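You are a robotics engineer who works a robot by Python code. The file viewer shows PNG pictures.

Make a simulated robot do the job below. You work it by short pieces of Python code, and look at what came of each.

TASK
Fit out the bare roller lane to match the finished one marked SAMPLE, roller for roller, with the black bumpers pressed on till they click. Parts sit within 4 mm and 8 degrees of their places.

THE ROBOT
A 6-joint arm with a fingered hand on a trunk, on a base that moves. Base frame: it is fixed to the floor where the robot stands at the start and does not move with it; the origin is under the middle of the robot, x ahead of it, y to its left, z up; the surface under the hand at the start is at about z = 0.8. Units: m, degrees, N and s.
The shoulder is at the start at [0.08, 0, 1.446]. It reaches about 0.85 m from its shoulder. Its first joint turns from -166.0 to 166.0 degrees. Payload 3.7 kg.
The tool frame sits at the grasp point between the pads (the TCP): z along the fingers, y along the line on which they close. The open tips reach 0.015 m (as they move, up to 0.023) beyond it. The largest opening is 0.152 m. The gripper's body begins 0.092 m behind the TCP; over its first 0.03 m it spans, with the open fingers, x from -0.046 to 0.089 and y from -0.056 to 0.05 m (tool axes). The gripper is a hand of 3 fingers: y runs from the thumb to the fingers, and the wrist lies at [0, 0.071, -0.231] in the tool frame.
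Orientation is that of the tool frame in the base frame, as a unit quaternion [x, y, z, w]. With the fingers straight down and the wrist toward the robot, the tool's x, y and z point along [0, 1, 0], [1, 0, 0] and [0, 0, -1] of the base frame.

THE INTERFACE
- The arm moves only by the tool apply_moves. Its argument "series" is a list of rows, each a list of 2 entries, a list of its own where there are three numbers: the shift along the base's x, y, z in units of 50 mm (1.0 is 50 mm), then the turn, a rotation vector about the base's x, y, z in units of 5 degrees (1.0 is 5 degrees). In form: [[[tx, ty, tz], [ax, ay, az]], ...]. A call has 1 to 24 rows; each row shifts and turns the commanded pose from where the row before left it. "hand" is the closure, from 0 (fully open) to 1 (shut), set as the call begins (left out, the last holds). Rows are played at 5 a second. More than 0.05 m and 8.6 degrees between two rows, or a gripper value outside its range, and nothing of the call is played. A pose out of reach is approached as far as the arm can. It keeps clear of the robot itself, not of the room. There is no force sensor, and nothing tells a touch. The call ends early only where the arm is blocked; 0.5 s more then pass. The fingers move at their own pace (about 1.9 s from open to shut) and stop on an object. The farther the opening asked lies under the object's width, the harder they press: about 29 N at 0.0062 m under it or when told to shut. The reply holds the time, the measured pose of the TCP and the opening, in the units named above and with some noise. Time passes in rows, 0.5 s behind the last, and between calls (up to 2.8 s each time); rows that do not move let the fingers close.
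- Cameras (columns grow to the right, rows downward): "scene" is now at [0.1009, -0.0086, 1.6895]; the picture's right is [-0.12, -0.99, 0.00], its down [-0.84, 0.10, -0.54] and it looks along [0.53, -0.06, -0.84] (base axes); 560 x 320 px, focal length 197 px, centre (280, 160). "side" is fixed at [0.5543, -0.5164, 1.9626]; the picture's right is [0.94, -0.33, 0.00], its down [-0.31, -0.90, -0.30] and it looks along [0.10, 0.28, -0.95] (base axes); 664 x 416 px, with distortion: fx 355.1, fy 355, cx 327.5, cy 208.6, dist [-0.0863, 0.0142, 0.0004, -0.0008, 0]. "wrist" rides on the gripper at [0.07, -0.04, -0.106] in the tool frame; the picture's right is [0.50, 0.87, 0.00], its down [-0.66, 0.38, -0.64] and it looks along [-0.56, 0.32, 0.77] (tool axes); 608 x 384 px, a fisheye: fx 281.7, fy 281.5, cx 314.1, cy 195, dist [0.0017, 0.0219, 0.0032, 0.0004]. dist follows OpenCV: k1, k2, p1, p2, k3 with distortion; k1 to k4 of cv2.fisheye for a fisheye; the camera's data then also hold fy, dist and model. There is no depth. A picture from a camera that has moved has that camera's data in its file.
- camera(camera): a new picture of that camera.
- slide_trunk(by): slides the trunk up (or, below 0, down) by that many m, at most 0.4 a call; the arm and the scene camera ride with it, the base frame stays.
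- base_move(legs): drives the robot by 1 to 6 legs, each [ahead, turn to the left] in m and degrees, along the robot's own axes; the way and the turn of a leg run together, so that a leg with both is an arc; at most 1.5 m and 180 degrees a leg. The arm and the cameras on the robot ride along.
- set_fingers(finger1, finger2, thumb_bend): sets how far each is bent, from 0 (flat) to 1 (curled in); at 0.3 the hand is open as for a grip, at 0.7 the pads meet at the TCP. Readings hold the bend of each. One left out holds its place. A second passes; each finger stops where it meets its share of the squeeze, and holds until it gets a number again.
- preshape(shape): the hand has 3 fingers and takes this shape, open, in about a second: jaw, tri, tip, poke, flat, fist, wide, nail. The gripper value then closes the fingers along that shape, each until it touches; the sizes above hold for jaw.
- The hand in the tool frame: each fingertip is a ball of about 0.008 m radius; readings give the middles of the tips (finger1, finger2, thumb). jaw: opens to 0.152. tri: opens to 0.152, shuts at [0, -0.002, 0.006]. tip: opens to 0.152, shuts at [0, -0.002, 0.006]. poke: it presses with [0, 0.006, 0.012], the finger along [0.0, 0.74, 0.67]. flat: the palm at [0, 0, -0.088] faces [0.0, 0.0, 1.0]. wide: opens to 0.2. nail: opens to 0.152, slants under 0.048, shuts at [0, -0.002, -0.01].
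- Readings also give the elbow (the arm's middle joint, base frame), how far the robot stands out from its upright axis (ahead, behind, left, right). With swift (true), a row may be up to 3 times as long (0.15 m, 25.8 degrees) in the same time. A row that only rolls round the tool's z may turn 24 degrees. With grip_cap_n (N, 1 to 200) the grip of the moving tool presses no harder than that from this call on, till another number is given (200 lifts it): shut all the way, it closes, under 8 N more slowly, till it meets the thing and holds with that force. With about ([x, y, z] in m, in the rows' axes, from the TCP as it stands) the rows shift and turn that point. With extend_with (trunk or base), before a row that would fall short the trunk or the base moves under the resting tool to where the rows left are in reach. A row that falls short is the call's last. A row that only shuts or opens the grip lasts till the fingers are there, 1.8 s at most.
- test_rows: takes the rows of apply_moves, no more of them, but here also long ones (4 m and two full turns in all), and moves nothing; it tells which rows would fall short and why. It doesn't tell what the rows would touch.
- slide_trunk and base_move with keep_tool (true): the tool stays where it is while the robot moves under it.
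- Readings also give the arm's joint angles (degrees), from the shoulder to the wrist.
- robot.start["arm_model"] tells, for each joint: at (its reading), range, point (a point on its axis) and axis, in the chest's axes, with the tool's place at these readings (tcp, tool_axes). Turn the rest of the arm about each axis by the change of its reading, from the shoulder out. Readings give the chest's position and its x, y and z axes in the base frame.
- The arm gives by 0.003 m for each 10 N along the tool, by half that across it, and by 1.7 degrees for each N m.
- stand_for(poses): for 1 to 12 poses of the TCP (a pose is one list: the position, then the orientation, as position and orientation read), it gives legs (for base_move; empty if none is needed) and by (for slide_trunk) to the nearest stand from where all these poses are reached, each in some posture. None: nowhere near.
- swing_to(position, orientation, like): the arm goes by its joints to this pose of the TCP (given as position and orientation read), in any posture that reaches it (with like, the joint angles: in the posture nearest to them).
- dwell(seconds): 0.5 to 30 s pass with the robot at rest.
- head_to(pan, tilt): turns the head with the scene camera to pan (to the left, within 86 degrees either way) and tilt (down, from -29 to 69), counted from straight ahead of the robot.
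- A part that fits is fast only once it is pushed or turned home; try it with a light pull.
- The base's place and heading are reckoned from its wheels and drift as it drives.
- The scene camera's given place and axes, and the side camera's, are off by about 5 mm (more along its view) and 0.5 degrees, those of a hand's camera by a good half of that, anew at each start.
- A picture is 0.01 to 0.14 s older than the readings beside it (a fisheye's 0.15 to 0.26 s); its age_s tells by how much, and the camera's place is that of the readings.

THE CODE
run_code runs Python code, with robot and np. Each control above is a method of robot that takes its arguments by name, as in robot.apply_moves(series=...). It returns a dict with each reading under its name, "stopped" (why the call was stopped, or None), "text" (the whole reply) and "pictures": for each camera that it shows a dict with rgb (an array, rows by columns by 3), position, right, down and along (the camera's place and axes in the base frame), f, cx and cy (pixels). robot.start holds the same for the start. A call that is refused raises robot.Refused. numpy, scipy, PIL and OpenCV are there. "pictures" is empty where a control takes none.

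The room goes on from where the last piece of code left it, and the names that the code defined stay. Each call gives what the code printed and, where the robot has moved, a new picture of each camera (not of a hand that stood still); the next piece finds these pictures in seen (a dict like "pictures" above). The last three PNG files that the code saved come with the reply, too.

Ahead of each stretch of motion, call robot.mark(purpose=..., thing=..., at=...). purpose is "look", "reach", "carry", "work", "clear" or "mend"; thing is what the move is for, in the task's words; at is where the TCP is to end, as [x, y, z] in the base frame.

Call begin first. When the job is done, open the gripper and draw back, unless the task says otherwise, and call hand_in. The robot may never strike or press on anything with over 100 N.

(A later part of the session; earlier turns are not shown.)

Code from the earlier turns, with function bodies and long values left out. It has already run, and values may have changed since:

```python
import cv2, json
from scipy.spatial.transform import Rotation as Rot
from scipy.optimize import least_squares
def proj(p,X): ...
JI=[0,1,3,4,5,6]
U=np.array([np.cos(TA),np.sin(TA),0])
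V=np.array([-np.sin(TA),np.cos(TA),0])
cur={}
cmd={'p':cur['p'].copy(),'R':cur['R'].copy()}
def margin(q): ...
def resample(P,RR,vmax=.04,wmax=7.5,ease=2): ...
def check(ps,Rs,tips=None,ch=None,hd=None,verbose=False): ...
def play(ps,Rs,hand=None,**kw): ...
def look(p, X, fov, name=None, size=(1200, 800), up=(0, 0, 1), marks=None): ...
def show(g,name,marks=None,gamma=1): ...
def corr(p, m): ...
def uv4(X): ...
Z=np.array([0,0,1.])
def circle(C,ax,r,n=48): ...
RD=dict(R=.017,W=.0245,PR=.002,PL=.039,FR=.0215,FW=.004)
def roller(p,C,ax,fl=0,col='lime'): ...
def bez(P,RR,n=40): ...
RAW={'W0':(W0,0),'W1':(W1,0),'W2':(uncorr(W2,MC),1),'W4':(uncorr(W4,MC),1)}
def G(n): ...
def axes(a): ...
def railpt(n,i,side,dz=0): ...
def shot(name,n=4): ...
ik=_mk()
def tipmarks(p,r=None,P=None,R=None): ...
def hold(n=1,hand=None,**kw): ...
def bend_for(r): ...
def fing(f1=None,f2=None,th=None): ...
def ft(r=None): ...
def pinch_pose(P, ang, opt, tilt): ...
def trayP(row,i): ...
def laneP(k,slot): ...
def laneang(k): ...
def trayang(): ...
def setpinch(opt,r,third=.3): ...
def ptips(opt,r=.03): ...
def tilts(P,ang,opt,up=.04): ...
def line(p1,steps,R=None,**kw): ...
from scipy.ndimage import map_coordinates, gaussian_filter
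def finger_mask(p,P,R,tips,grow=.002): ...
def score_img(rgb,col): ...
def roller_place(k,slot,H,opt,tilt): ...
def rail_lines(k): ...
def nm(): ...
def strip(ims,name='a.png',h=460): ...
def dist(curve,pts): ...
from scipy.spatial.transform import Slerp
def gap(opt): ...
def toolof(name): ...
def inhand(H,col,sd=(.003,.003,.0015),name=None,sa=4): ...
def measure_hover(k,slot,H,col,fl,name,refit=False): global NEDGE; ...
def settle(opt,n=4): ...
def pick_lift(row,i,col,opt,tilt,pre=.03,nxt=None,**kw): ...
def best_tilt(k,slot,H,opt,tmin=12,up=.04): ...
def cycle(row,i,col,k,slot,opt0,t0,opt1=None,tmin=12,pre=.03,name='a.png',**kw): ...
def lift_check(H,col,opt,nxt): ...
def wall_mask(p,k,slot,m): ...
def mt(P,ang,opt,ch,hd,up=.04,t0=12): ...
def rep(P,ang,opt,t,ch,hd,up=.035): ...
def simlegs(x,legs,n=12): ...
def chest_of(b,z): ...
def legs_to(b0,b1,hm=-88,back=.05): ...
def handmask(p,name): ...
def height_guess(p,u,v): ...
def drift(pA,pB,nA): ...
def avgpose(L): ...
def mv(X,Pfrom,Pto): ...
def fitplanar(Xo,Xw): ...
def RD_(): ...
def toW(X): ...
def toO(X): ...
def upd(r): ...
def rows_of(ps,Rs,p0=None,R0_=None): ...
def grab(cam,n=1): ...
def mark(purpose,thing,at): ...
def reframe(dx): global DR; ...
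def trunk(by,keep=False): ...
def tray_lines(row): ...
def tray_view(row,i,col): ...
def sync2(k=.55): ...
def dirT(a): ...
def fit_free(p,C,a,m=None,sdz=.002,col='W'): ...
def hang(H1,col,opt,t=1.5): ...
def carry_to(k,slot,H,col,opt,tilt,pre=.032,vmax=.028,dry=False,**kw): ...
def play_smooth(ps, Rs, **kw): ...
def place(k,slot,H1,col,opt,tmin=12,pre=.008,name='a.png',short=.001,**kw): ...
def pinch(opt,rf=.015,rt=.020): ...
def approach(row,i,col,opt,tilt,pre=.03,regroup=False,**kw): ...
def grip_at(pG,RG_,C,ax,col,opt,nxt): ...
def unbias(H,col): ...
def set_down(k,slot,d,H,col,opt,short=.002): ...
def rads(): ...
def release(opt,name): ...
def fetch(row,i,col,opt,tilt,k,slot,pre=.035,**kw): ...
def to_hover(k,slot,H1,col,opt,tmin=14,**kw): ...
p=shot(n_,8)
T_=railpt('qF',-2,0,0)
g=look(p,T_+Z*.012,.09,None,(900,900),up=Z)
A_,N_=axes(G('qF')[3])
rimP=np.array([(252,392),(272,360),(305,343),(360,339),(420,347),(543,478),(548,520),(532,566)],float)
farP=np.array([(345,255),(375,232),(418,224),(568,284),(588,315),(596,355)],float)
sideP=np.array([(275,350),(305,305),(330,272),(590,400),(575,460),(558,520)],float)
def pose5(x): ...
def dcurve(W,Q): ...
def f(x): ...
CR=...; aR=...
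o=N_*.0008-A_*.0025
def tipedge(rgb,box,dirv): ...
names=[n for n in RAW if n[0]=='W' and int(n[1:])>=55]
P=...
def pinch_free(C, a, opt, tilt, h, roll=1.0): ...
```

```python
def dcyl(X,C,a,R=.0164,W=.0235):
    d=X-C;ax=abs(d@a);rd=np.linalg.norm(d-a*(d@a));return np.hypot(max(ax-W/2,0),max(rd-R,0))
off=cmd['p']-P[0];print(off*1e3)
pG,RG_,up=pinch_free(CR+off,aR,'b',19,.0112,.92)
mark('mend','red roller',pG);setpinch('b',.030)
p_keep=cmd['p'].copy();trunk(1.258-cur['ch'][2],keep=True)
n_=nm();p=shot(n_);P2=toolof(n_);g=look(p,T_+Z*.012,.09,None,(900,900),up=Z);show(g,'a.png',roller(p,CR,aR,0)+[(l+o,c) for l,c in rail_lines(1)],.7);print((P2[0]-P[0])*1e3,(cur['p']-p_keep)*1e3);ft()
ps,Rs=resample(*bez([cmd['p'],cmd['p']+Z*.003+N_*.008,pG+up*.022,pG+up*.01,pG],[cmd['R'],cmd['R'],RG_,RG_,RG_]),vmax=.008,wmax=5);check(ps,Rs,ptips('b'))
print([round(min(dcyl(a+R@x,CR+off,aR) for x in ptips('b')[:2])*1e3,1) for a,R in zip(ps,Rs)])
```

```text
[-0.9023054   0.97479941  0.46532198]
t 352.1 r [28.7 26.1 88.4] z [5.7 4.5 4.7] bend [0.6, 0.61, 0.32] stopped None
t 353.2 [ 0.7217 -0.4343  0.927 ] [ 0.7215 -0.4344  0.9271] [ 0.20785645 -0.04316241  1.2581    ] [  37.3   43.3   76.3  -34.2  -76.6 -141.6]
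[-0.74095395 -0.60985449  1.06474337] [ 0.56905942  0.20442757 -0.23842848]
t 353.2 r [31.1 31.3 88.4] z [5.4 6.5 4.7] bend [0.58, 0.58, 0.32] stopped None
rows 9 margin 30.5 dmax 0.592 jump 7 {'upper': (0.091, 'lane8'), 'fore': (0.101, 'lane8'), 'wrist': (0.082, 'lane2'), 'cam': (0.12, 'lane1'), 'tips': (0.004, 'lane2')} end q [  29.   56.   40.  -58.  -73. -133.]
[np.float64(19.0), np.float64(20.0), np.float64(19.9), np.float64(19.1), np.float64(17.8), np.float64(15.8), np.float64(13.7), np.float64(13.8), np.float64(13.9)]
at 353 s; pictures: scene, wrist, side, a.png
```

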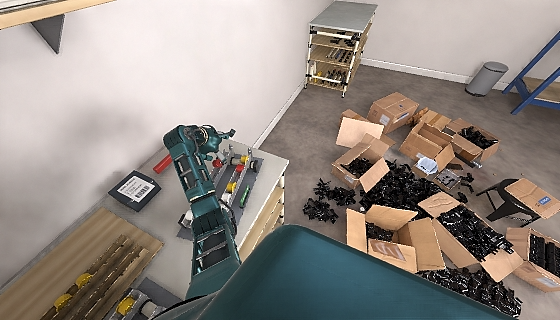

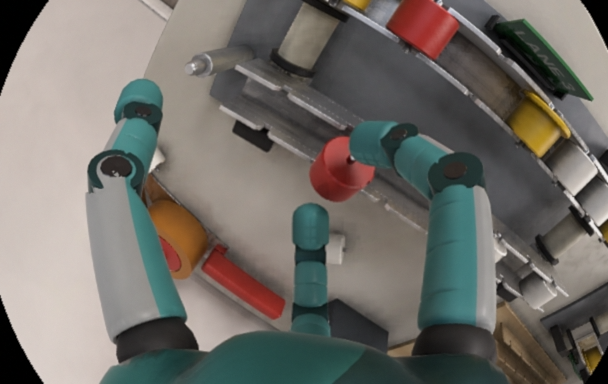

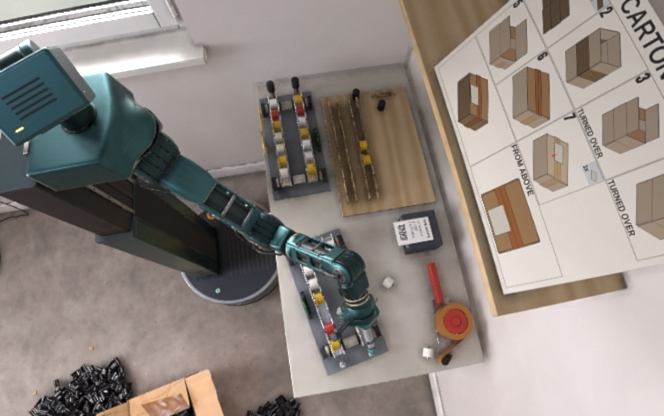

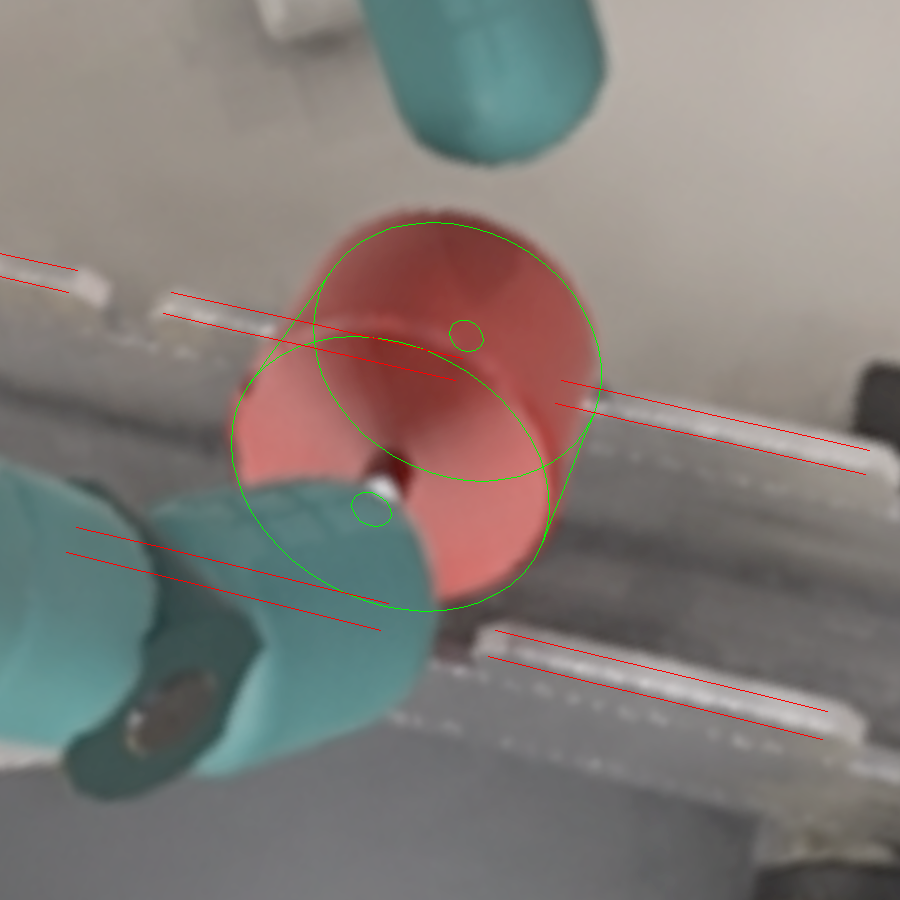

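```python
rimP=np.array([(236,420),(240,470),(262,365),(310,328),(380,315),(450,340),(510,395),(546,470),(545,530),(510,578),(455,598)],float)
farP=np.array([(340,243),(385,215),(440,210),(500,226),(560,272),(595,335)],float)
sideP=np.array([(280,330),(310,282),(592,410),(570,480)],float)
def f2_(x):
    C,a=pose5(x);return np.r_[f(x),proj(g,C-a*.0165)-[380,488],(x[2]-.008)/.001]
f_=f
r=least_squares(f2_,[.004,.005,.008,0,-.45],x_scale=[1e-3]*3+[.05]*2);CR,aR=pose5(r.x);print((r.x[:3]*1e3).round(1),np.degrees(np.arctan(r.x[3:])).round(1),np.sqrt(np.mean(r.fun**2)).round(1))
show(g,'b.png',roller(p,CR,aR,0),.7)
off=cmd['p']-P2[0];pG,RG_,up=pinch_free(CR+off,aR,'b',19,.0112,.9)
ps,Rs=resample(*bez([cmd['p'],cmd['p']+Z*.003+N_*.008,pG+up*.022,pG+up*.01,pG],[cmd['R'],cmd['R'],RG_,RG_,RG_]),vmax=.008,wmax=5);mm,dm,W=check(ps,Rs,ptips('b'))
cl=[round(min(dcyl(a+R@x,CR+off,aR) for x in ptips('b')[:2])*1e3,1) for a,R in zip(ps,Rs)];print(cl)
assert dm<.6 and min(cl)>12.5
play(ps+ps[-1:],Rs+Rs[-1:],grip_cap_n=10)
n_=nm();p=shot(n_);P3=toolof(n_);Cx=P3[0]+P3[1]@(RG_.T@(CR+off-pG));ax=P3[1]@RG_.T@aR
show(look(p,Cx,.09,None,(800,800),up=Z),'a.png',roller(p,Cx,ax,0)+tipmarks(p,P=P3[0],R=P3[1]),.7)
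```

```text
[4.6 6.4 8.4] [ -2.5 -27.2] 3.6
rows 9 margin 30.5 dmax 0.592 jump 7 {'upper': (0.091, 'lane8'), 'fore': (0.101, 'lane8'), 'wrist': (0.081, 'lane2'), 'cam': (0.12, 'lane1'), 'tips': (0.003, 'lane2')} end q [  29.   56.   39.  -58.  -73. -134.]
[np.float64(19.0), np.float64(19.9), np.float64(19.4), np.float64(18.5), np.float64(17.3), np.float64(15.4), np.float64(13.5), np.float64(13.6), np.float64(13.7)]
t 355.7 err [-1.5  1.4 -0.7] [-0.04 -0.08  0.02] q [  28.3   55.1   41.   -58.4  -73.2 -134.5] chest [ 0.20795645 -0.0431618   1.2582    ] bend [0.58, 0.58, 0.32] open 0.092
at 356 s; pictures: scene, wrist, side, b.png, a.png
```

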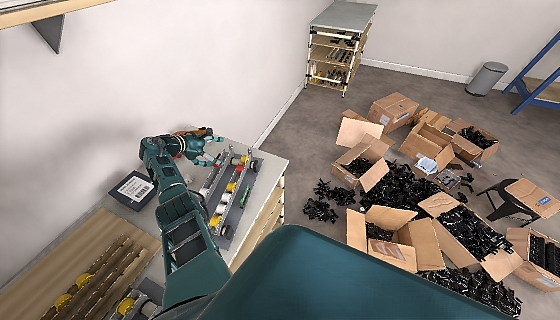

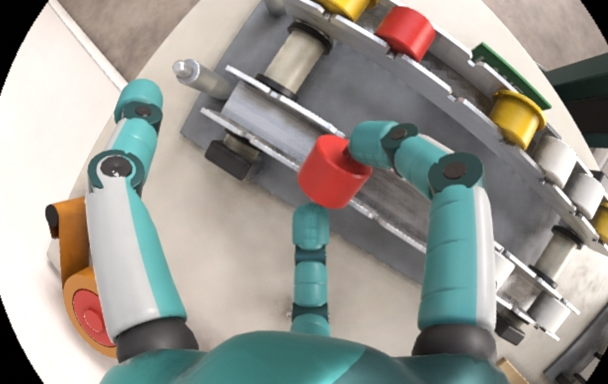

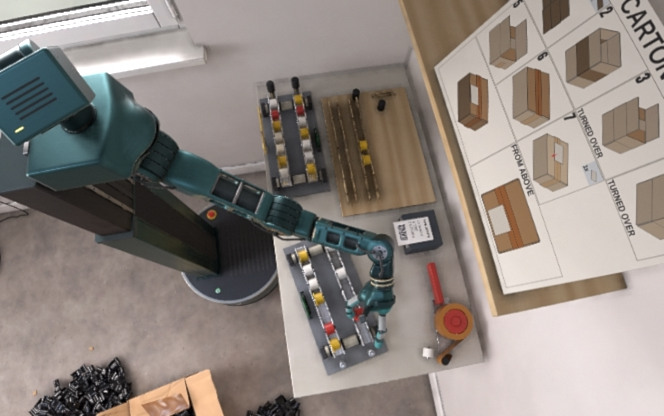

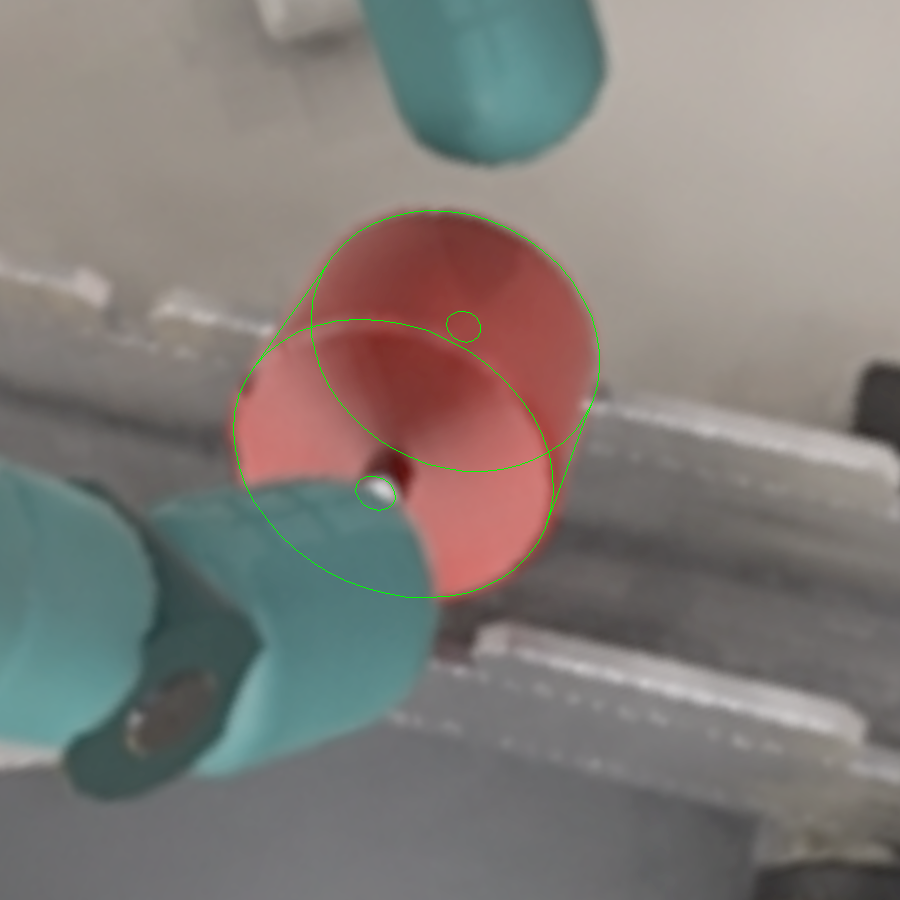

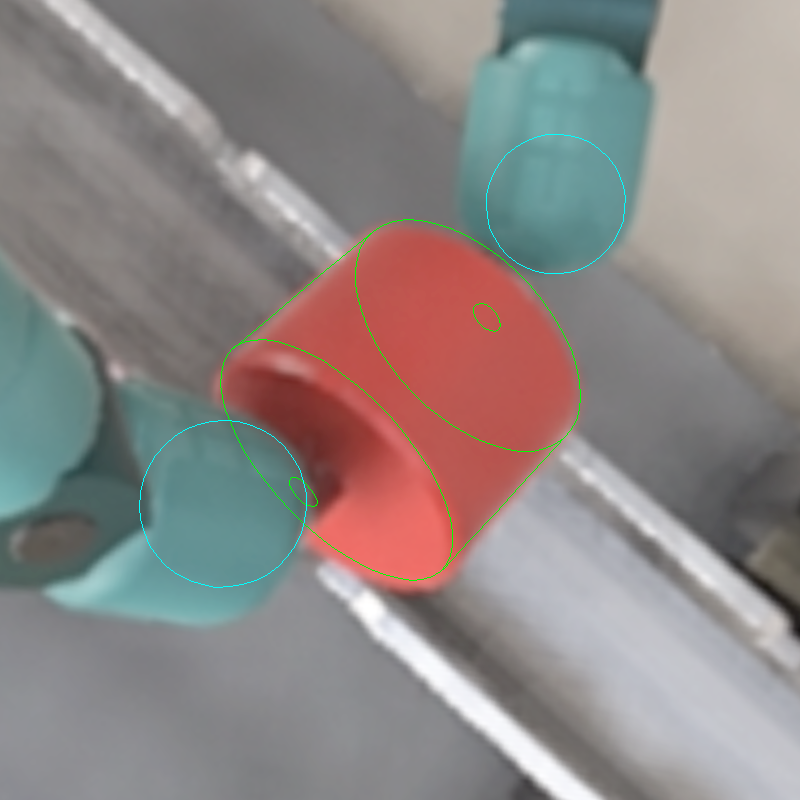

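```python
pinch('b');g_=settle('b');H=(RG_.T@(CR+off-pG),RG_.T@aR);H1,n,im=inhand(H,'R');print(H,H1,n)
if g_<40.5:
    mark('mend','red roller',laneP(1,2));line(cmd['p']+Z*.010-N_*.001,[.1,.4,.8,1,1]);ft();print(gap('b'));H1,n,im2=inhand(H1,'R');print(H1,n);strip([im,im2],'a.png',h=520)
else: im.save('a.png')
```

```text
t 357.0 r [26.9 20.4 88.4] z [8.1 6.9 4.7] bend [0.59, 0.64, 0.32] stopped None
tip gap 40.8
t 358.0 r [28.4 16.5 88.4] z [10.   6.5  4.7] bend [0.58, 0.66, 0.32] stopped None
gap 39.3
roller fit: shift (axial, along, up) mm [-3.5  6.4 -0.1] axis deg [ 0.4 -0.9] n 5 rms px 0.18
roller fit: shift (axial, along, up) mm [-0.8  1.4  1. ] axis deg [1.9 3.5] n 58 rms px 0.2
(array([-4.91256568e-18,  1.50463633e-02,  1.65898080e-02]), array([-0.99887645,  0.01542879,  0.04480847])) (array([0.00422803, 0.00726709, 0.01817653]), array([-0.99911023, -0.0392547 ,  0.0154212 ])) 58
t 359.0 err [-0.6  0.2 -1.9] [-0.15 -0.09  0.04] q [  28.3   54.8   43.9  -57.8  -74.4 -136.7] chest [ 0.20795645 -0.0431618   1.2582    ] bend [0.58, 0.66, 0.32] open 0.0902
t 359.0 r [28.4 16.5 88.4] z [9.7 6.5 4.7] bend [0.58, 0.66, 0.32] stopped None
40.04247744583244
roller fit: shift (axial, along, up) mm [-0. -0.  0.] axis deg [0.3 0.8] n 58 rms px 0.19
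roller fit: shift (axial, along, up) mm [ 0.  0. -0.] axis deg [ 0.1 -0.1] n 59 rms px 0.19
(array([0.00420604, 0.00726248, 0.01816704]), array([-0.99876422, -0.04914339,  0.00741386])) 59
at 359 s; pictures: scene, wrist, side, a.png
```

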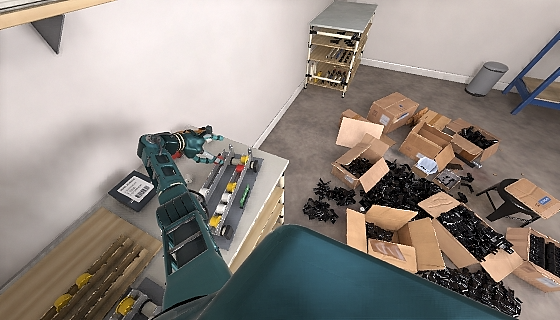

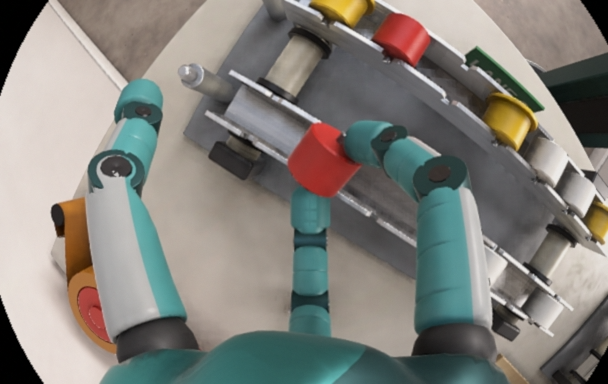

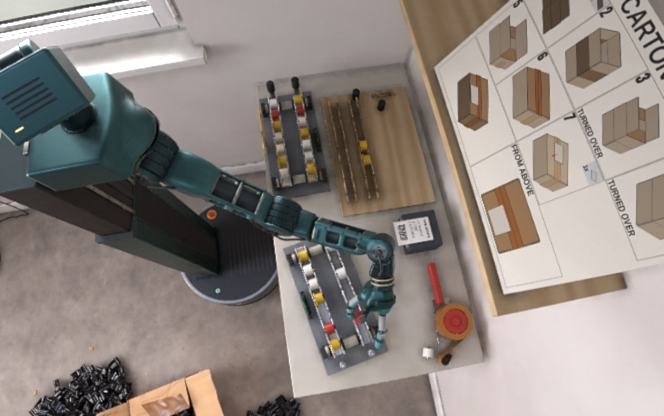

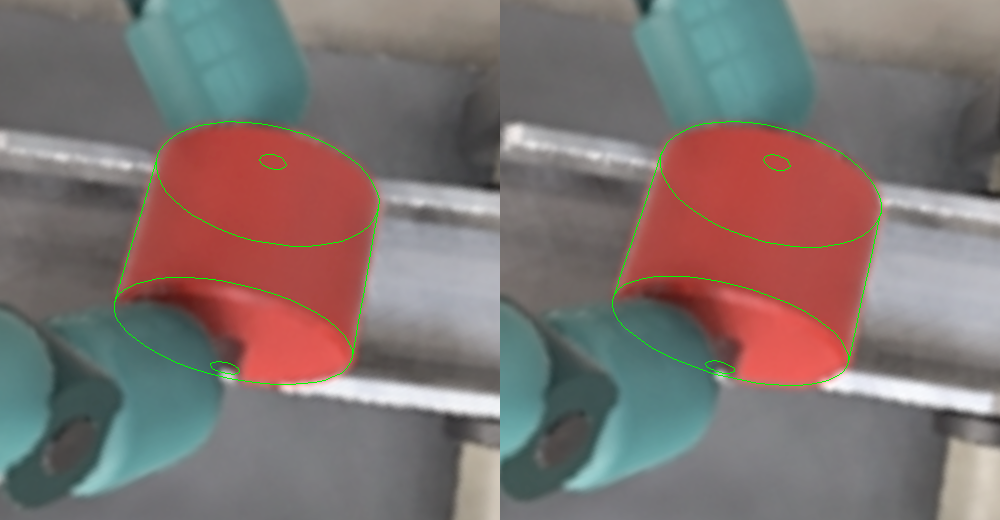

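```python
def turn_to(pF,RF,H,hz,n=5):
    C0_=cmd['p']+cmd['R']@H[0];C1_=pF+RF@H[0]+Z*hz;ss=list((1-np.cos(np.linspace(0,np.pi,n+1)[1:]))/2)+[1];Rs=list(Slerp([0,1],Rot.from_matrix([cmd['R'],RF]))(ss).as_matrix())
    ps=[C0_+(C1_-C0_)*s+Z*.003*np.sin(np.pi*s)-R@H[0] for s,R in zip(ss,Rs)];return ps,Rs
Hu=unbias(H1,'R');pF,RF=roller_place(1,2,Hu,'b',11);pF=pF+o
tp=[np.array(t) for t in cur['r']['fingertips']];print([((pF+RF@t-T_)@np.array([A_,N_,Z]).T*1e3).round(1) for t in tp])
ps,Rs=turn_to(pF,RF,Hu,.027,6);check(ps,Rs,tp);mark('mend','red roller',pF);play(ps,Rs);ft()
H3,n,im=inhand(H1,'R',sd=(.002,.003,.001),sa=2);print(H3,n)
d,H2,im1=measure_hover(1,2,unbias(H3,'R'),'R',0,nm());strip([im1,im],'a.png',h=520)
```

```text
[array([  4. , -19.7,  -0.7]), array([ 1.7, 20.1,  3.3]), array([-93.2,   9.9,  23.5])]
rows 7 margin 26.3 dmax 0.583 jump 8 {'upper': (0.094, 'lane8'), 'fore': (0.104, 'lane8'), 'wrist': (0.092, 'lane2'), 'cam': (0.114, 'lane1'), 'tips': (0.002, 'lane2')} end q [  38.   45.   73.  -30.  -76. -146.]
t 360.7 err [-0.7  0.7 -1.8] [-0.02 -0.1  -0.1 ] q [  37.8   44.4   73.9  -29.9  -76.3 -145.6] chest [ 0.20795645 -0.0431618   1.2582    ] bend [0.58, 0.66, 0.32] open 0.0902
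t 360.7 r [28.4 16.9 88.4] z [9.7 4.9 4.7] bend [0.58, 0.66, 0.32] stopped None
roller fit: shift (axial, along, up) mm [-0.2  0.1 -0.2] axis deg [0.  0.5] n 61 rms px 0.15
roller fit: shift (axial, along, up) mm [ 0.  -0.  -0.1] axis deg [-0.1  0.2] n 61 rms px 0.15
(array([0.00434998, 0.00727685, 0.01844886]), array([-0.99868886, -0.05100684, -0.00434248])) 61
roller fit: shift (axial, along, up) mm [ 0.5 -0.3 -1.2] axis deg [0.2 0.5] n 61 rms px 0.19
rail in view: dn 1.4 (score 47) ds -1.0 (score 48) n 164
to go: along 1.9 across 0.7 down 26.0; axis yaw -0.3 tilt 0.7
at 361 s; pictures: scene, wrist, side, a.png
```

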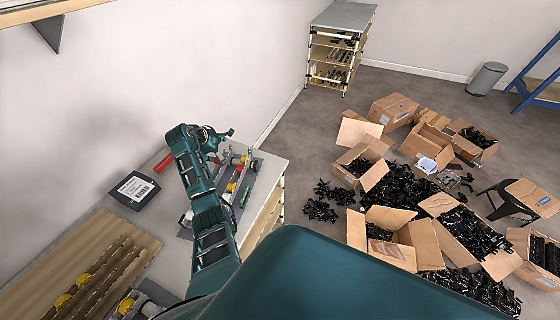

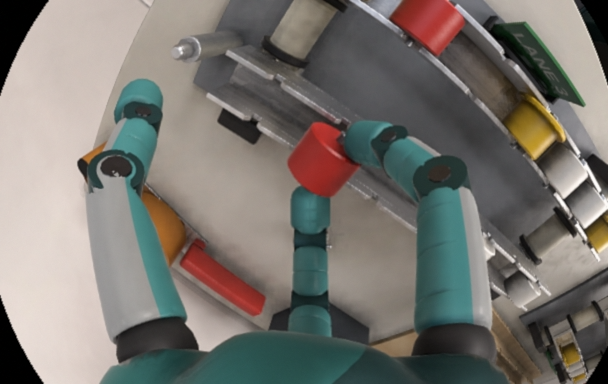

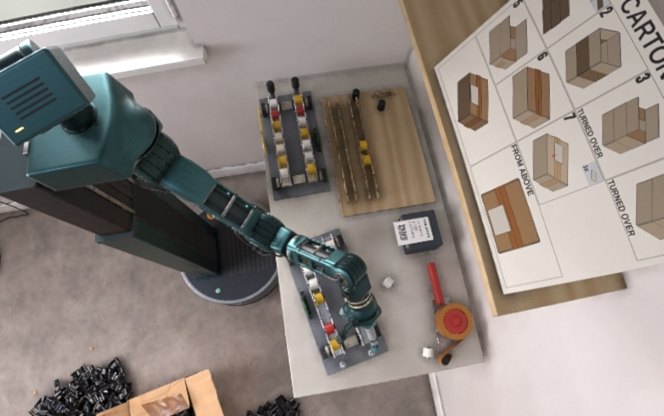

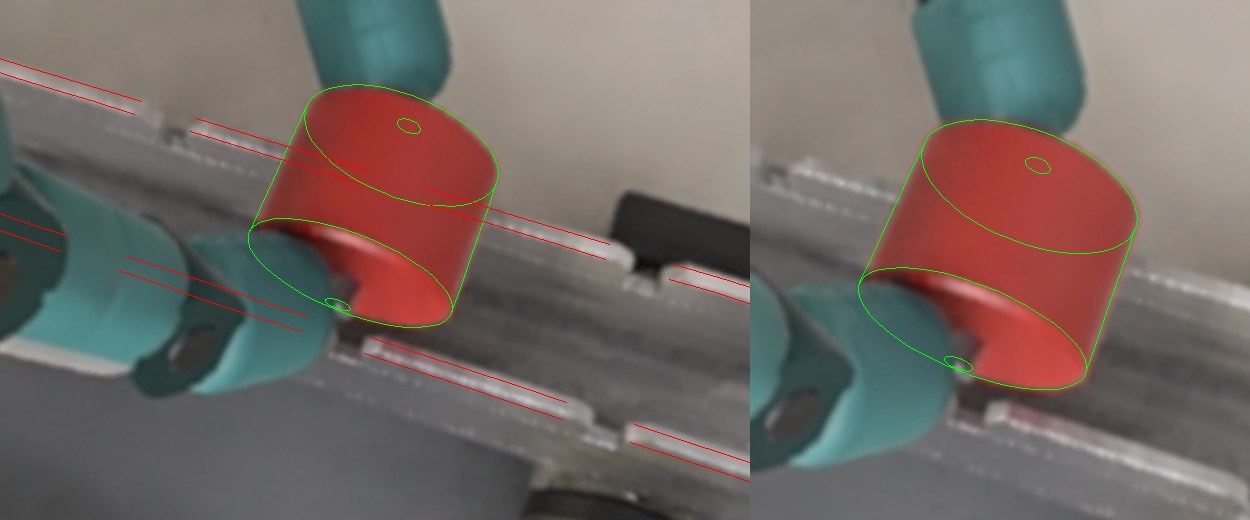

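```python
ok_,im2=set_down(1,2,d-A_*.0006,H2,'R','b',short=.0068);p=shot(nm());T_=railpt('qF',-2,0,-.0063)
strip([im2,show(look(p,T_,.1,None,(750,600),up=Z),None,None,.8)],'a.png',h=600)
```

```text
t 362.6 err [-1.8  1.  -0.3] [-0.14 -0.12 -0.21] q [  37.5   43.4   71.7  -30.9  -74.  -144.1] chest [ 0.2071644  -0.04446665  1.2601    ] bend [0.59, 0.63, 0.32] open 0.0899
t 362.6 r [27.1 20.4 88.4] z [9.3 7.1 4.7] bend [0.59, 0.63, 0.32] stopped None
roller fit: shift (axial, along, up) mm [ 2.  -1.  -2.2] axis deg [-1.7 -0.8] n 51 rms px 0.29
stands 0.9 above aim
t 363.9 r [30.7 30.4 88.4] z [7.9 6.1 4.7] bend [0.58, 0.58, 0.32] stopped None
at 364 s; pictures: scene, wrist, side, a.png
```

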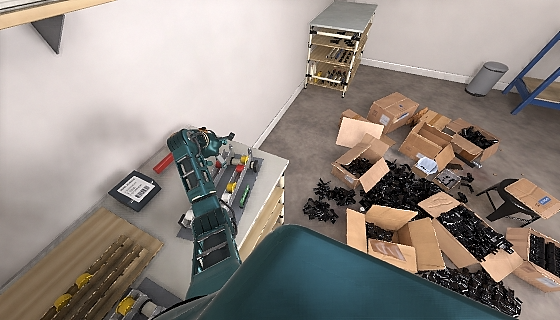

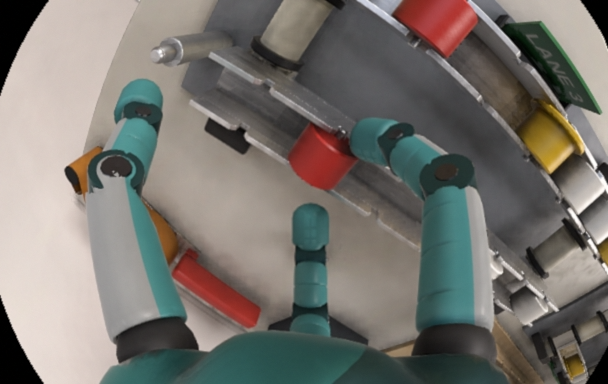

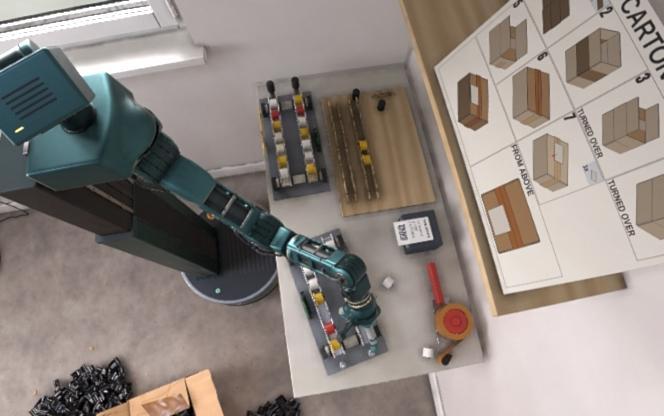

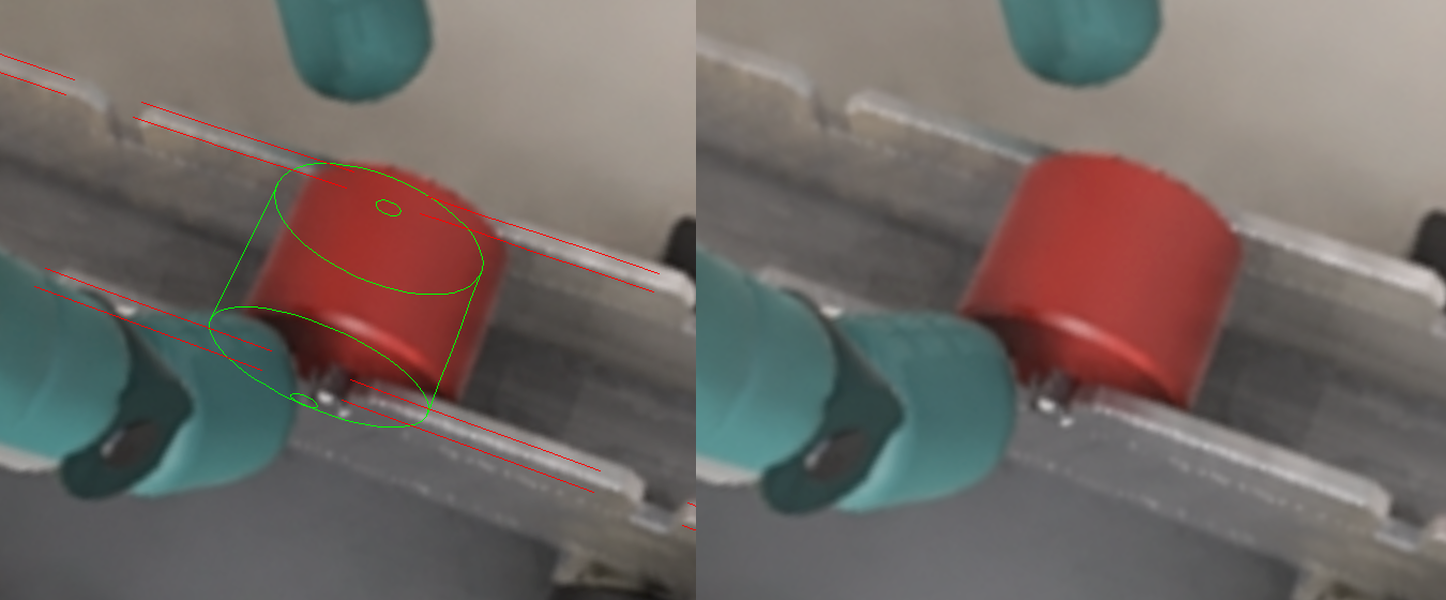

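```python
CAP=10;TOFF=np.array([-.001,0,-.0014])
def pixgap(n_):
    im=RAW[n_][0]['rgb'];g_=im[215:262,300:322].astype(float);prof=(np.minimum(g_[...,1],g_[...,2])-g_[...,0]).mean(1);dp=np.diff(gaussian_filter(prof,.8));k=np.argmin(dp[8:38])+8;kk=k+.5*(dp[k-1]-dp[k+1])/(dp[k-1]-2*dp[k]+dp[k+1]+1e-9)+215
    f1=-tipedge(im,(320,120,400,178),(-1,.3));return 38.2+.866*((f1-284.1)/2.06+(kk-236.6)/1.5)
def grip_at(pG,RG_,C,ax,col,opt,nxt):
    p0=cmd['p'].copy();h=(p0-pG)*[0,0,1]
    play([pG+h*s for s in(.9,.6,.3,.1,0)],[RG_]*5,grip_cap_n=CAP)
    pinch(opt);g=settle(opt);H=(RG_.T@(C-pG),RG_.T@ax)
    if not 36<g<42.6:
        p=shot(nm());print('GAP ODD');return H,show(look(p,C,.10,None,(700,620),up=Z),None,roller(p,C,ax,-(col=='Y'))+tipmarks(p),.8),False
    return lift_check(H,col,opt,toO(nxt))
print(tilts(trayP(1,0),trayang(),'a'),tilts(trayP(1,-1),trayang(),'a'),tilts(laneP(1,6),laneang(1),'b'),tilts(laneP(1,3),laneang(1),'b'))
H1,good=fetch(1,0,'Y','a',14,1,6);print('pixgap',pixgap(list(RAW)[-1]))
```

```text
[6, 8, 10, 12, 14, 16, 18, 20, 22, 24] [6, 8, 10, 12, 14, 16, 18, 20, 22] [6, 8, 10, 12, 14, 16, 18, 20, 22, 24, 26, 28, 30, 32, 34, 36] [6, 8, 10, 12, 14, 16, 18, 20, 22, 24, 26, 28, 30, 32, 34, 36]
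{'arm': 0.03, 'tip': 0.03, 'margin': 7.6, 'zmax': 1.036, 'q': [-3.0, 54.0, 46.0, 54.0, -92.0, 100.0]}
t 368.6 err [-0.8  1.4 -0.5] [-0.21  0.   -0.05] q [  18.8   56.6   66.5   11.7 -107.2  -18. ] chest [ 0.20876132 -0.0439569   1.2588    ] bend [0.58, 0.58, 0.32] open 0.0925
t 373.0 err [ 0.3 -0.1 -1. ] [0.09 0.11 0.14] q [ -3.5  53.8  44.   54.  -91.3  98.8] chest [ 0.20886131 -0.04395629  1.2588    ] bend [0.58, 0.58, 0.32] open 0.0925
roller fit: shift (axial, along, up) mm [-0.6 -1.7 -0. ] axis deg [ 0. -0.] n 49 rms px 0.45
roller fit: shift (axial, along, up) mm [-0. -0. -0.] axis deg [ 0. -0.] n 49 rms px 0.46
roller seen at: along 0.3 across -0.5; picture pose-cmd [ 0.1  1.3 -1. ] n 49
correction [0.7 0.7 0. ] z sync -0.4
t 374.3 err [ 0.1 -0.2 -0.7] [0.09 0.11 0.14] q [ -3.5  54.3  37.4  54.  -87.7  93.8] chest [ 0.20876132 -0.0439569   1.2588    ] bend [0.58, 0.58, 0.32] open 0.0925
t 375.6 r [23.5 24.5 88.4] z [7.7 8.6 4.7] bend [0.62, 0.61, 0.32] stopped None
tip gap 41.7
t 376.6 r [20.2 24.5 88.4] z [8.2 8.6 4.7] bend [0.63, 0.61, 0.32] stopped None
gap 39.0
t 378.0 err [ 0.   0.6 -0.5] [ 0.08 -0.01  0.24] q [ -3.5  53.8  45.   54.  -91.9  99.6] chest [ 0.20876132 -0.0439569   1.2588    ] bend [0.63, 0.61, 0.32] open 0.085
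t 378.0 r [20.2 24.5 88.4] z [8.2 8.6 4.7] bend [0.63, 0.61, 0.32] stopped None
roller fit: shift (axial, along, up) mm [-1.2 -0.6 -0.5] axis deg [-0.2  0.2] n 51 rms px 0.71
roller fit: shift (axial, along, up) mm [-0.1  0.  -0.2] axis deg [-0.1  0.1] n 51 rms px 0.7
n 51 gap 39.0 contact 11.4 mm from the axle, axis off by 0.5 deg
(array([-0.00133274,  0.01410724,  0.01938702]), array([ 0.99996858, -0.00652912, -0.00449594])) True
roller fit: shift (axial, along, up) mm [-0.1 -0.  -0.1] axis deg [0.1 0.4] n 51 rms px 0.62
roller fit: shift (axial, along, up) mm [-0.1  0.  -0.1] axis deg [-0.   0.1] n 51 rms px 0.62
hang: tips 0.0 mm, roller 0.29 mm 0.5 deg [-0.0015  0.0142  0.0196]
True
pixgap 39.349762422679724
at 380 s; pictures: scene, wrist, side, a.png
```

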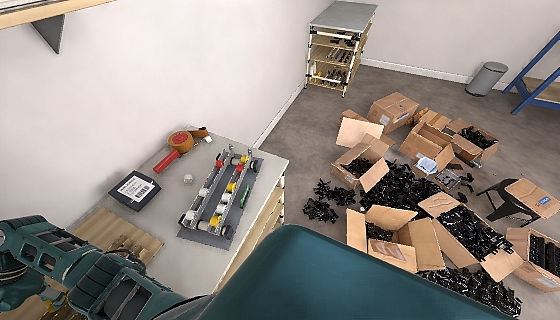

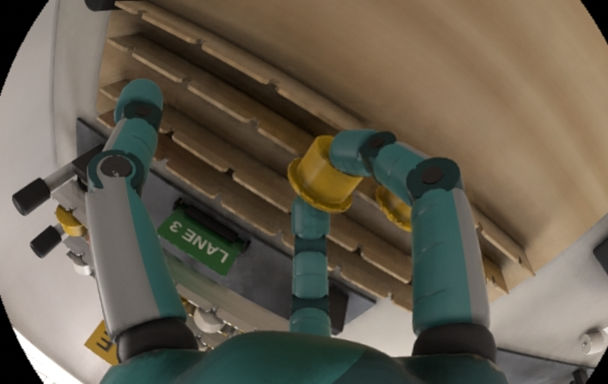

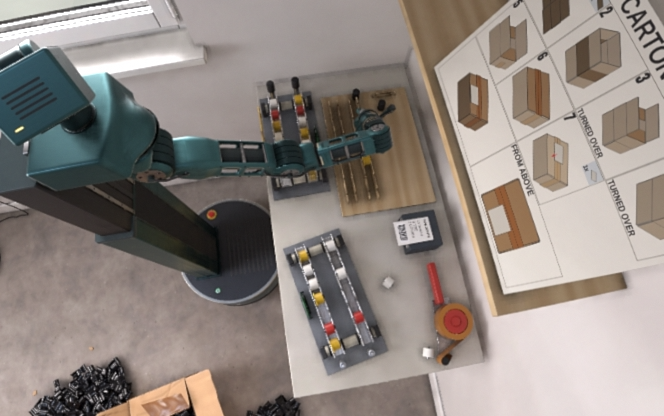

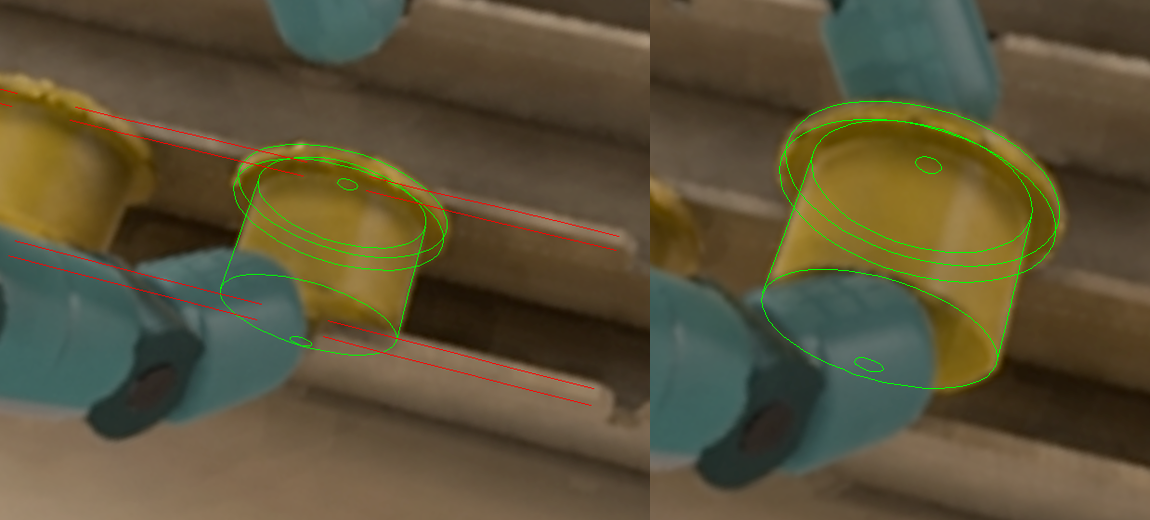

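```python
def creep(n1,n2,H,col):
    p=corr(RAW[n1][0],G('m'));P=toolof(n1);m=np.zeros(p['rgb'].shape[:2],np.uint8);C=P[0]+P[1]@H[0];a=P[1]@H[1]
    cv2.fillConvexPoly(m,cv2.convexHull(np.round(proj(p,np.vstack([circle(C+q*a*.013,a,.022 if col=='Y' else .018,20) for q in(1,-1)]))).astype(np.int32)),255);m[finger_mask(p,*P,cur['r']['fingertips'])>0]=0
    S=[gaussian_filter(score_img(RAW[n][0]['rgb'],col),.7) for n in(n1,n2)];gy,gx=np.gradient(S[0]);k=m>0
    x=np.linalg.lstsq(np.c_[gx[k],gy[k],S[0][k],np.ones(k.sum())],(S[0]-S[1])[k],rcond=None)[0];return x[:2].round(3)
L=list(RAW);print('creep px',creep(L[-2],L[-1],H1,'Y'))
t=best_tilt(1,6,H1,'b',14);print(t);carry_to(1,6,H1,'Y','b',t,pre=.008,dry=True,vmax=.03)
```

```text
creep px [-0.192 -0.052]
14
{'arm': 0.044, 'tip': 0.024, 'margin': 5.0, 'zmax': 1.031, 'q': [20.0, 28.0, 112.0, -45.0, -101.0, -145.0]}
[0.8507 0.145  0.8721] tilt 14 axis 1 [ -3.  54.  48.  54. -93. 101.]
[0.8611 0.1358 0.8844] tilt 12 axis 5 [ -3.  54.  51.  52. -96.  99.]
[0.8756 0.1225 0.8926] tilt 12 axis 10 [ -3.  54.  53.  49. -98.  93.]
[0.8904 0.1089 0.9002] tilt 15 axis 15 [  -3.   54.   56.   46. -100.   87.]
[0.9049 0.0953 0.9084] tilt 19 axis 19 [  -3.   53.   58.   43. -101.   81.]
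[0.919  0.0819 0.9174] tilt 24 axis 23 [  -2.   53.   60.   40. -103.   74.]
[0.9322 0.0689 0.9275] tilt 29 axis 25 [  -2.   53.   62.   37. -104.   67.]
[0.9443 0.0564 0.9383] tilt 33 axis 27 [  -1.   52.   64.   34. -105.   60.]
[0.9551 0.0445 0.9497] tilt 38 axis 27 [  -1.   52.   66.   30. -106.   52.]
[0.9643 0.0333 0.9615] tilt 43 axis 27 [   0.   51.   69.   27. -107.   45.]
[0.9718 0.0228 0.9734] tilt 47 axis 25 [   1.   51.   71.   24. -108.   37.]
[0.9775 0.0131 0.985 ] tilt 50 axis 22 [   1.   50.   73.   20. -108.   29.]
[0.9811 0.0039 0.9961] tilt 54 axis 19 [   2.   50.   75.   17. -109.   21.]
[ 0.9829 -0.0047  1.0062] tilt 57 axis 14 [   3.   49.   77.   14. -109.   13.]
[ 0.9827 -0.0129  1.015 ] tilt 59 axis 9 [   4.   49.   79.   10. -110.    4.]
[ 0.9805 -0.0209  1.0224] tilt 60 axis 4 [   5.   48.   82.    7. -110.   -4.]
[ 0.9765 -0.0289  1.0281] tilt 61 axis -2 [   6.   47.   84.    3. -110.  -13.]
[ 0.9707 -0.0372  1.0318] tilt 61 axis -8 [   7.   47.   86.   -0. -110.  -22.]
[ 0.963  -0.046   1.0336] tilt 61 axis -14 [   8.   46.   88.   -3. -110.  -31.]
[ 0.9535 -0.0556  1.0331] tilt 60 axis -19 [   8.   45.   90.   -7. -110.  -40.]
[ 0.9422 -0.0661  1.0307] tilt 57 axis -24 [   9.   44.   93.  -10. -110.  -49.]
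[ 0.9291 -0.0779  1.0264] tilt 55 axis -28 [  10.   43.   95.  -14. -110.  -58.]
[ 0.9143 -0.0909  1.0204] tilt 52 axis -31 [  11.   43.   97.  -17. -109.  -67.]
[ 0.8976 -0.1052  1.0131] tilt 48 axis -33 [  12.   42.   99.  -20. -109.  -76.]
[ 0.8789 -0.1208  1.0046] tilt 43 axis -33 [  13.   41.  101.  -24. -108.  -85.]
[ 0.8581 -0.1375  0.9953] tilt 39 axis -32 [  14.   39.  103.  -27. -108.  -94.]
[ 0.8356 -0.1551  0.9856] tilt 34 axis -30 [  15.   38.  105.  -30. -107. -102.]
[ 0.8109 -0.1731  0.9758] tilt 29 axis -27 [  16.   37.  107.  -33. -106. -111.]
[ 0.7851 -0.1908  0.9661] tilt 24 axis -22 [  17.   36.  108.  -36. -106. -119.]
[ 0.7585 -0.2076  0.9568] tilt 19 axis -17 [  18.   34.  110.  -39. -105. -127.]
[ 0.7312 -0.2234  0.9474] tilt 16 axis -11 [  19.   32.  111.  -41. -104. -135.]
[ 0.7041 -0.2374  0.9371] tilt 14 axis -5 [  19.   30.  112.  -44. -102. -141.]
[ 0.6868 -0.2455  0.9269] tilt 14 axis -1 [  20.   28.  112.  -45. -101. -144.]
[ 0.6835 -0.2468  0.9163] tilt 14 axis 0 [  20.   27.  112.  -45. -100. -144.]
[ 0.6835 -0.2468  0.9096] tilt 14 axis 0 [  20.   26.  111.  -45.  -99. -143.]
at 380 s; pictures: none, as the robot has not moved
```

```python
upd(robot.dwell(seconds=2));ft();n_=nm();shot(n_);L=list(RAW);print('creep px',creep(L[-2],L[-1],H1,'Y'),pixgap(n_))
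Hr=(np.array([0,.0145,.0215]),np.array([1.,0,0]));print('red1',creep('W103','W104',Hr,'R'),'red2',creep('W113','W114',Hr,'R'))
He=(np.array([-.0128,-.0064,.0198]),np.array([.5,-.866,0]));print('far5',creep('W80','W81',He,'W'),'near5',creep('W65','W67',He,'W'),'yellow',creep('W96','W97',He,'Y'))
p=corr(RAW[n_][0],G('m'));P=toolof(n_);C=P[0]+P[1]@H1[0];print([ (proj(p,C+P[1]@v*.001)-proj(p,C)).round(2) for v in np.eye(3)])
```

```text
t 381.5 r [20.2 24.5 88.4] z [8.2 8.6 4.7] bend [0.63, 0.61, 0.32] stopped None
creep px [ 0.06  -0.011] 39.42296143216056
red1 [0.005 0.08 ] red2 [0.009 0.01 ]
far5 [0.013 0.006] near5 [-0.124 -0.148] yellow [0.017 0.074]
[array([ 0.96, -1.28]), array([1.53, 0.75]), array([-0.08, -1.03])]
at 382 s; pictures: scene, wrist, side
```

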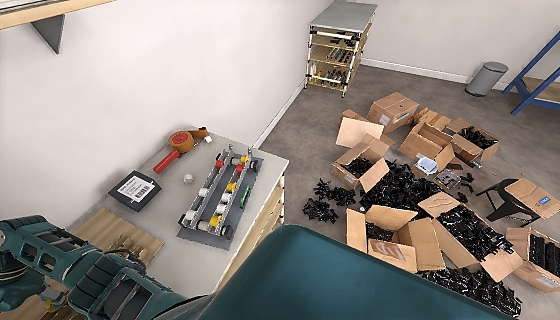

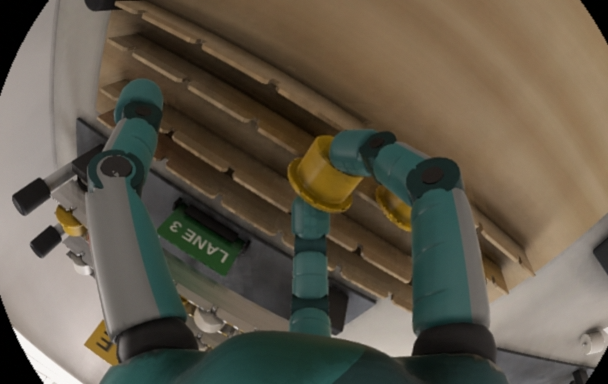

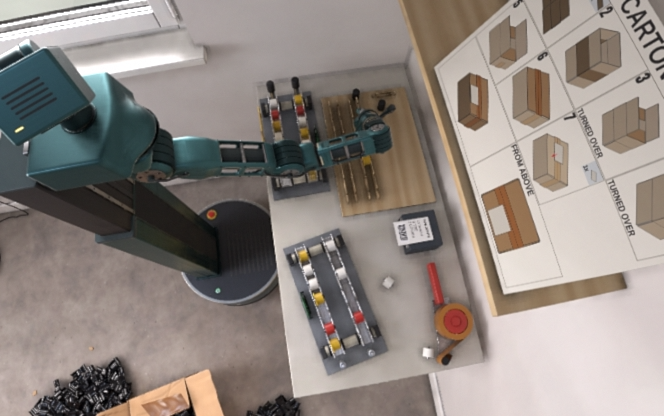

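```python
CAP=13;hold(3,grip_cap_n=CAP);ft();n_=nm();shot(n_);print(pixgap(n_));H1b,n,im=inhand(H1,'Y',name=n_);print(H1b);im.save('a.png')
```

```text
t 382.2 err [ 0.1  0.5 -0.9] [ 0.19 -0.01  0.13] q [ -3.5  53.8  44.9  54.  -91.8  99.5] chest [ 0.20876132 -0.0439569   1.2588    ] bend [0.63, 0.61, 0.3] open 0.0874
t 382.2 r [20.2 24.5 90.3] z [8.2 8.6 5.3] bend [0.63, 0.61, 0.3] stopped None
39.43800517481139
roller fit: shift (axial, along, up) mm [0. 0. 0.] axis deg [-0.   0.1] n 51 rms px 0.67
roller fit: shift (axial, along, up) mm [ 0. -0.  0.] axis deg [ 0.  -0.1] n 51 rms px 0.65
(array([-0.00146451,  0.01414821,  0.01955781]), array([ 0.99987641, -0.00833499, -0.01332982]))
at 382 s; pictures: scene, wrist, side, a.png
```

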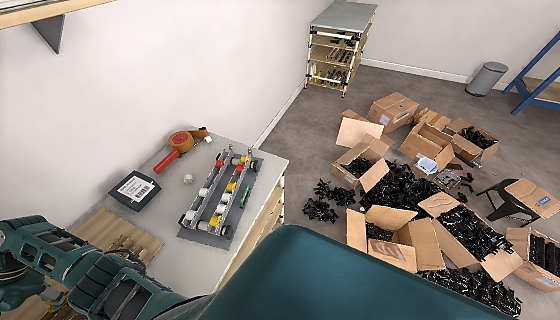

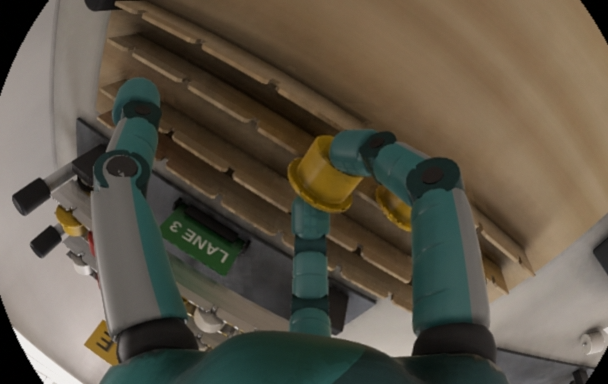

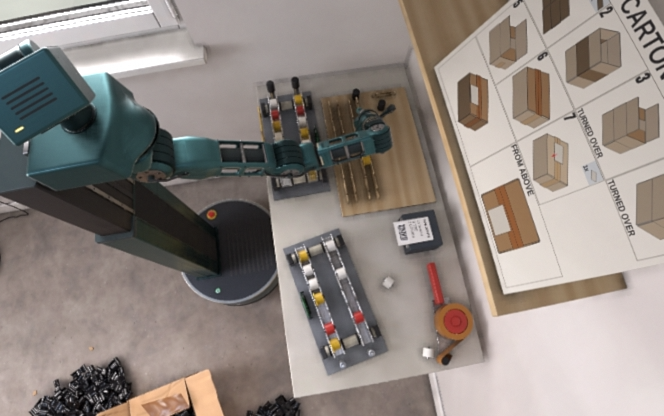

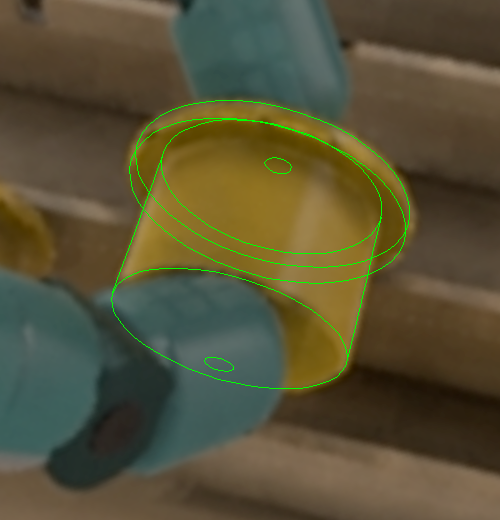

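```python
fing(bend_for(.0165),bend_for(.0185),None);upd(robot.dwell(seconds=1));ft();n_=nm();shot(n_);print(pixgap(n_));H1b,n,im=inhand(H1,'Y',name=n_);print(H1b);im.save('a.png')
```

```text
t 383.1 r [19.9 22.9 90.3] z [6.9 6.8 5.3] bend [0.64, 0.62, 0.3] stopped None
t 384.1 r [19.9 22.9 90.3] z [6.9 6.8 5.3] bend [0.64, 0.62, 0.3] stopped None
38.99896595175646
roller fit: shift (axial, along, up) mm [-0.4 -0.5 -0.1] axis deg [ 0.2 -0.2] n 50 rms px 0.66
roller fit: shift (axial, along, up) mm [-0.   0.  -0.1] axis deg [-0.   0.1] n 50 rms px 0.66
(array([-0.00190937,  0.01377669,  0.01992269]), array([ 0.99989882, -0.00513561, -0.01326536]))
at 384 s; pictures: scene, wrist, side, a.png
```

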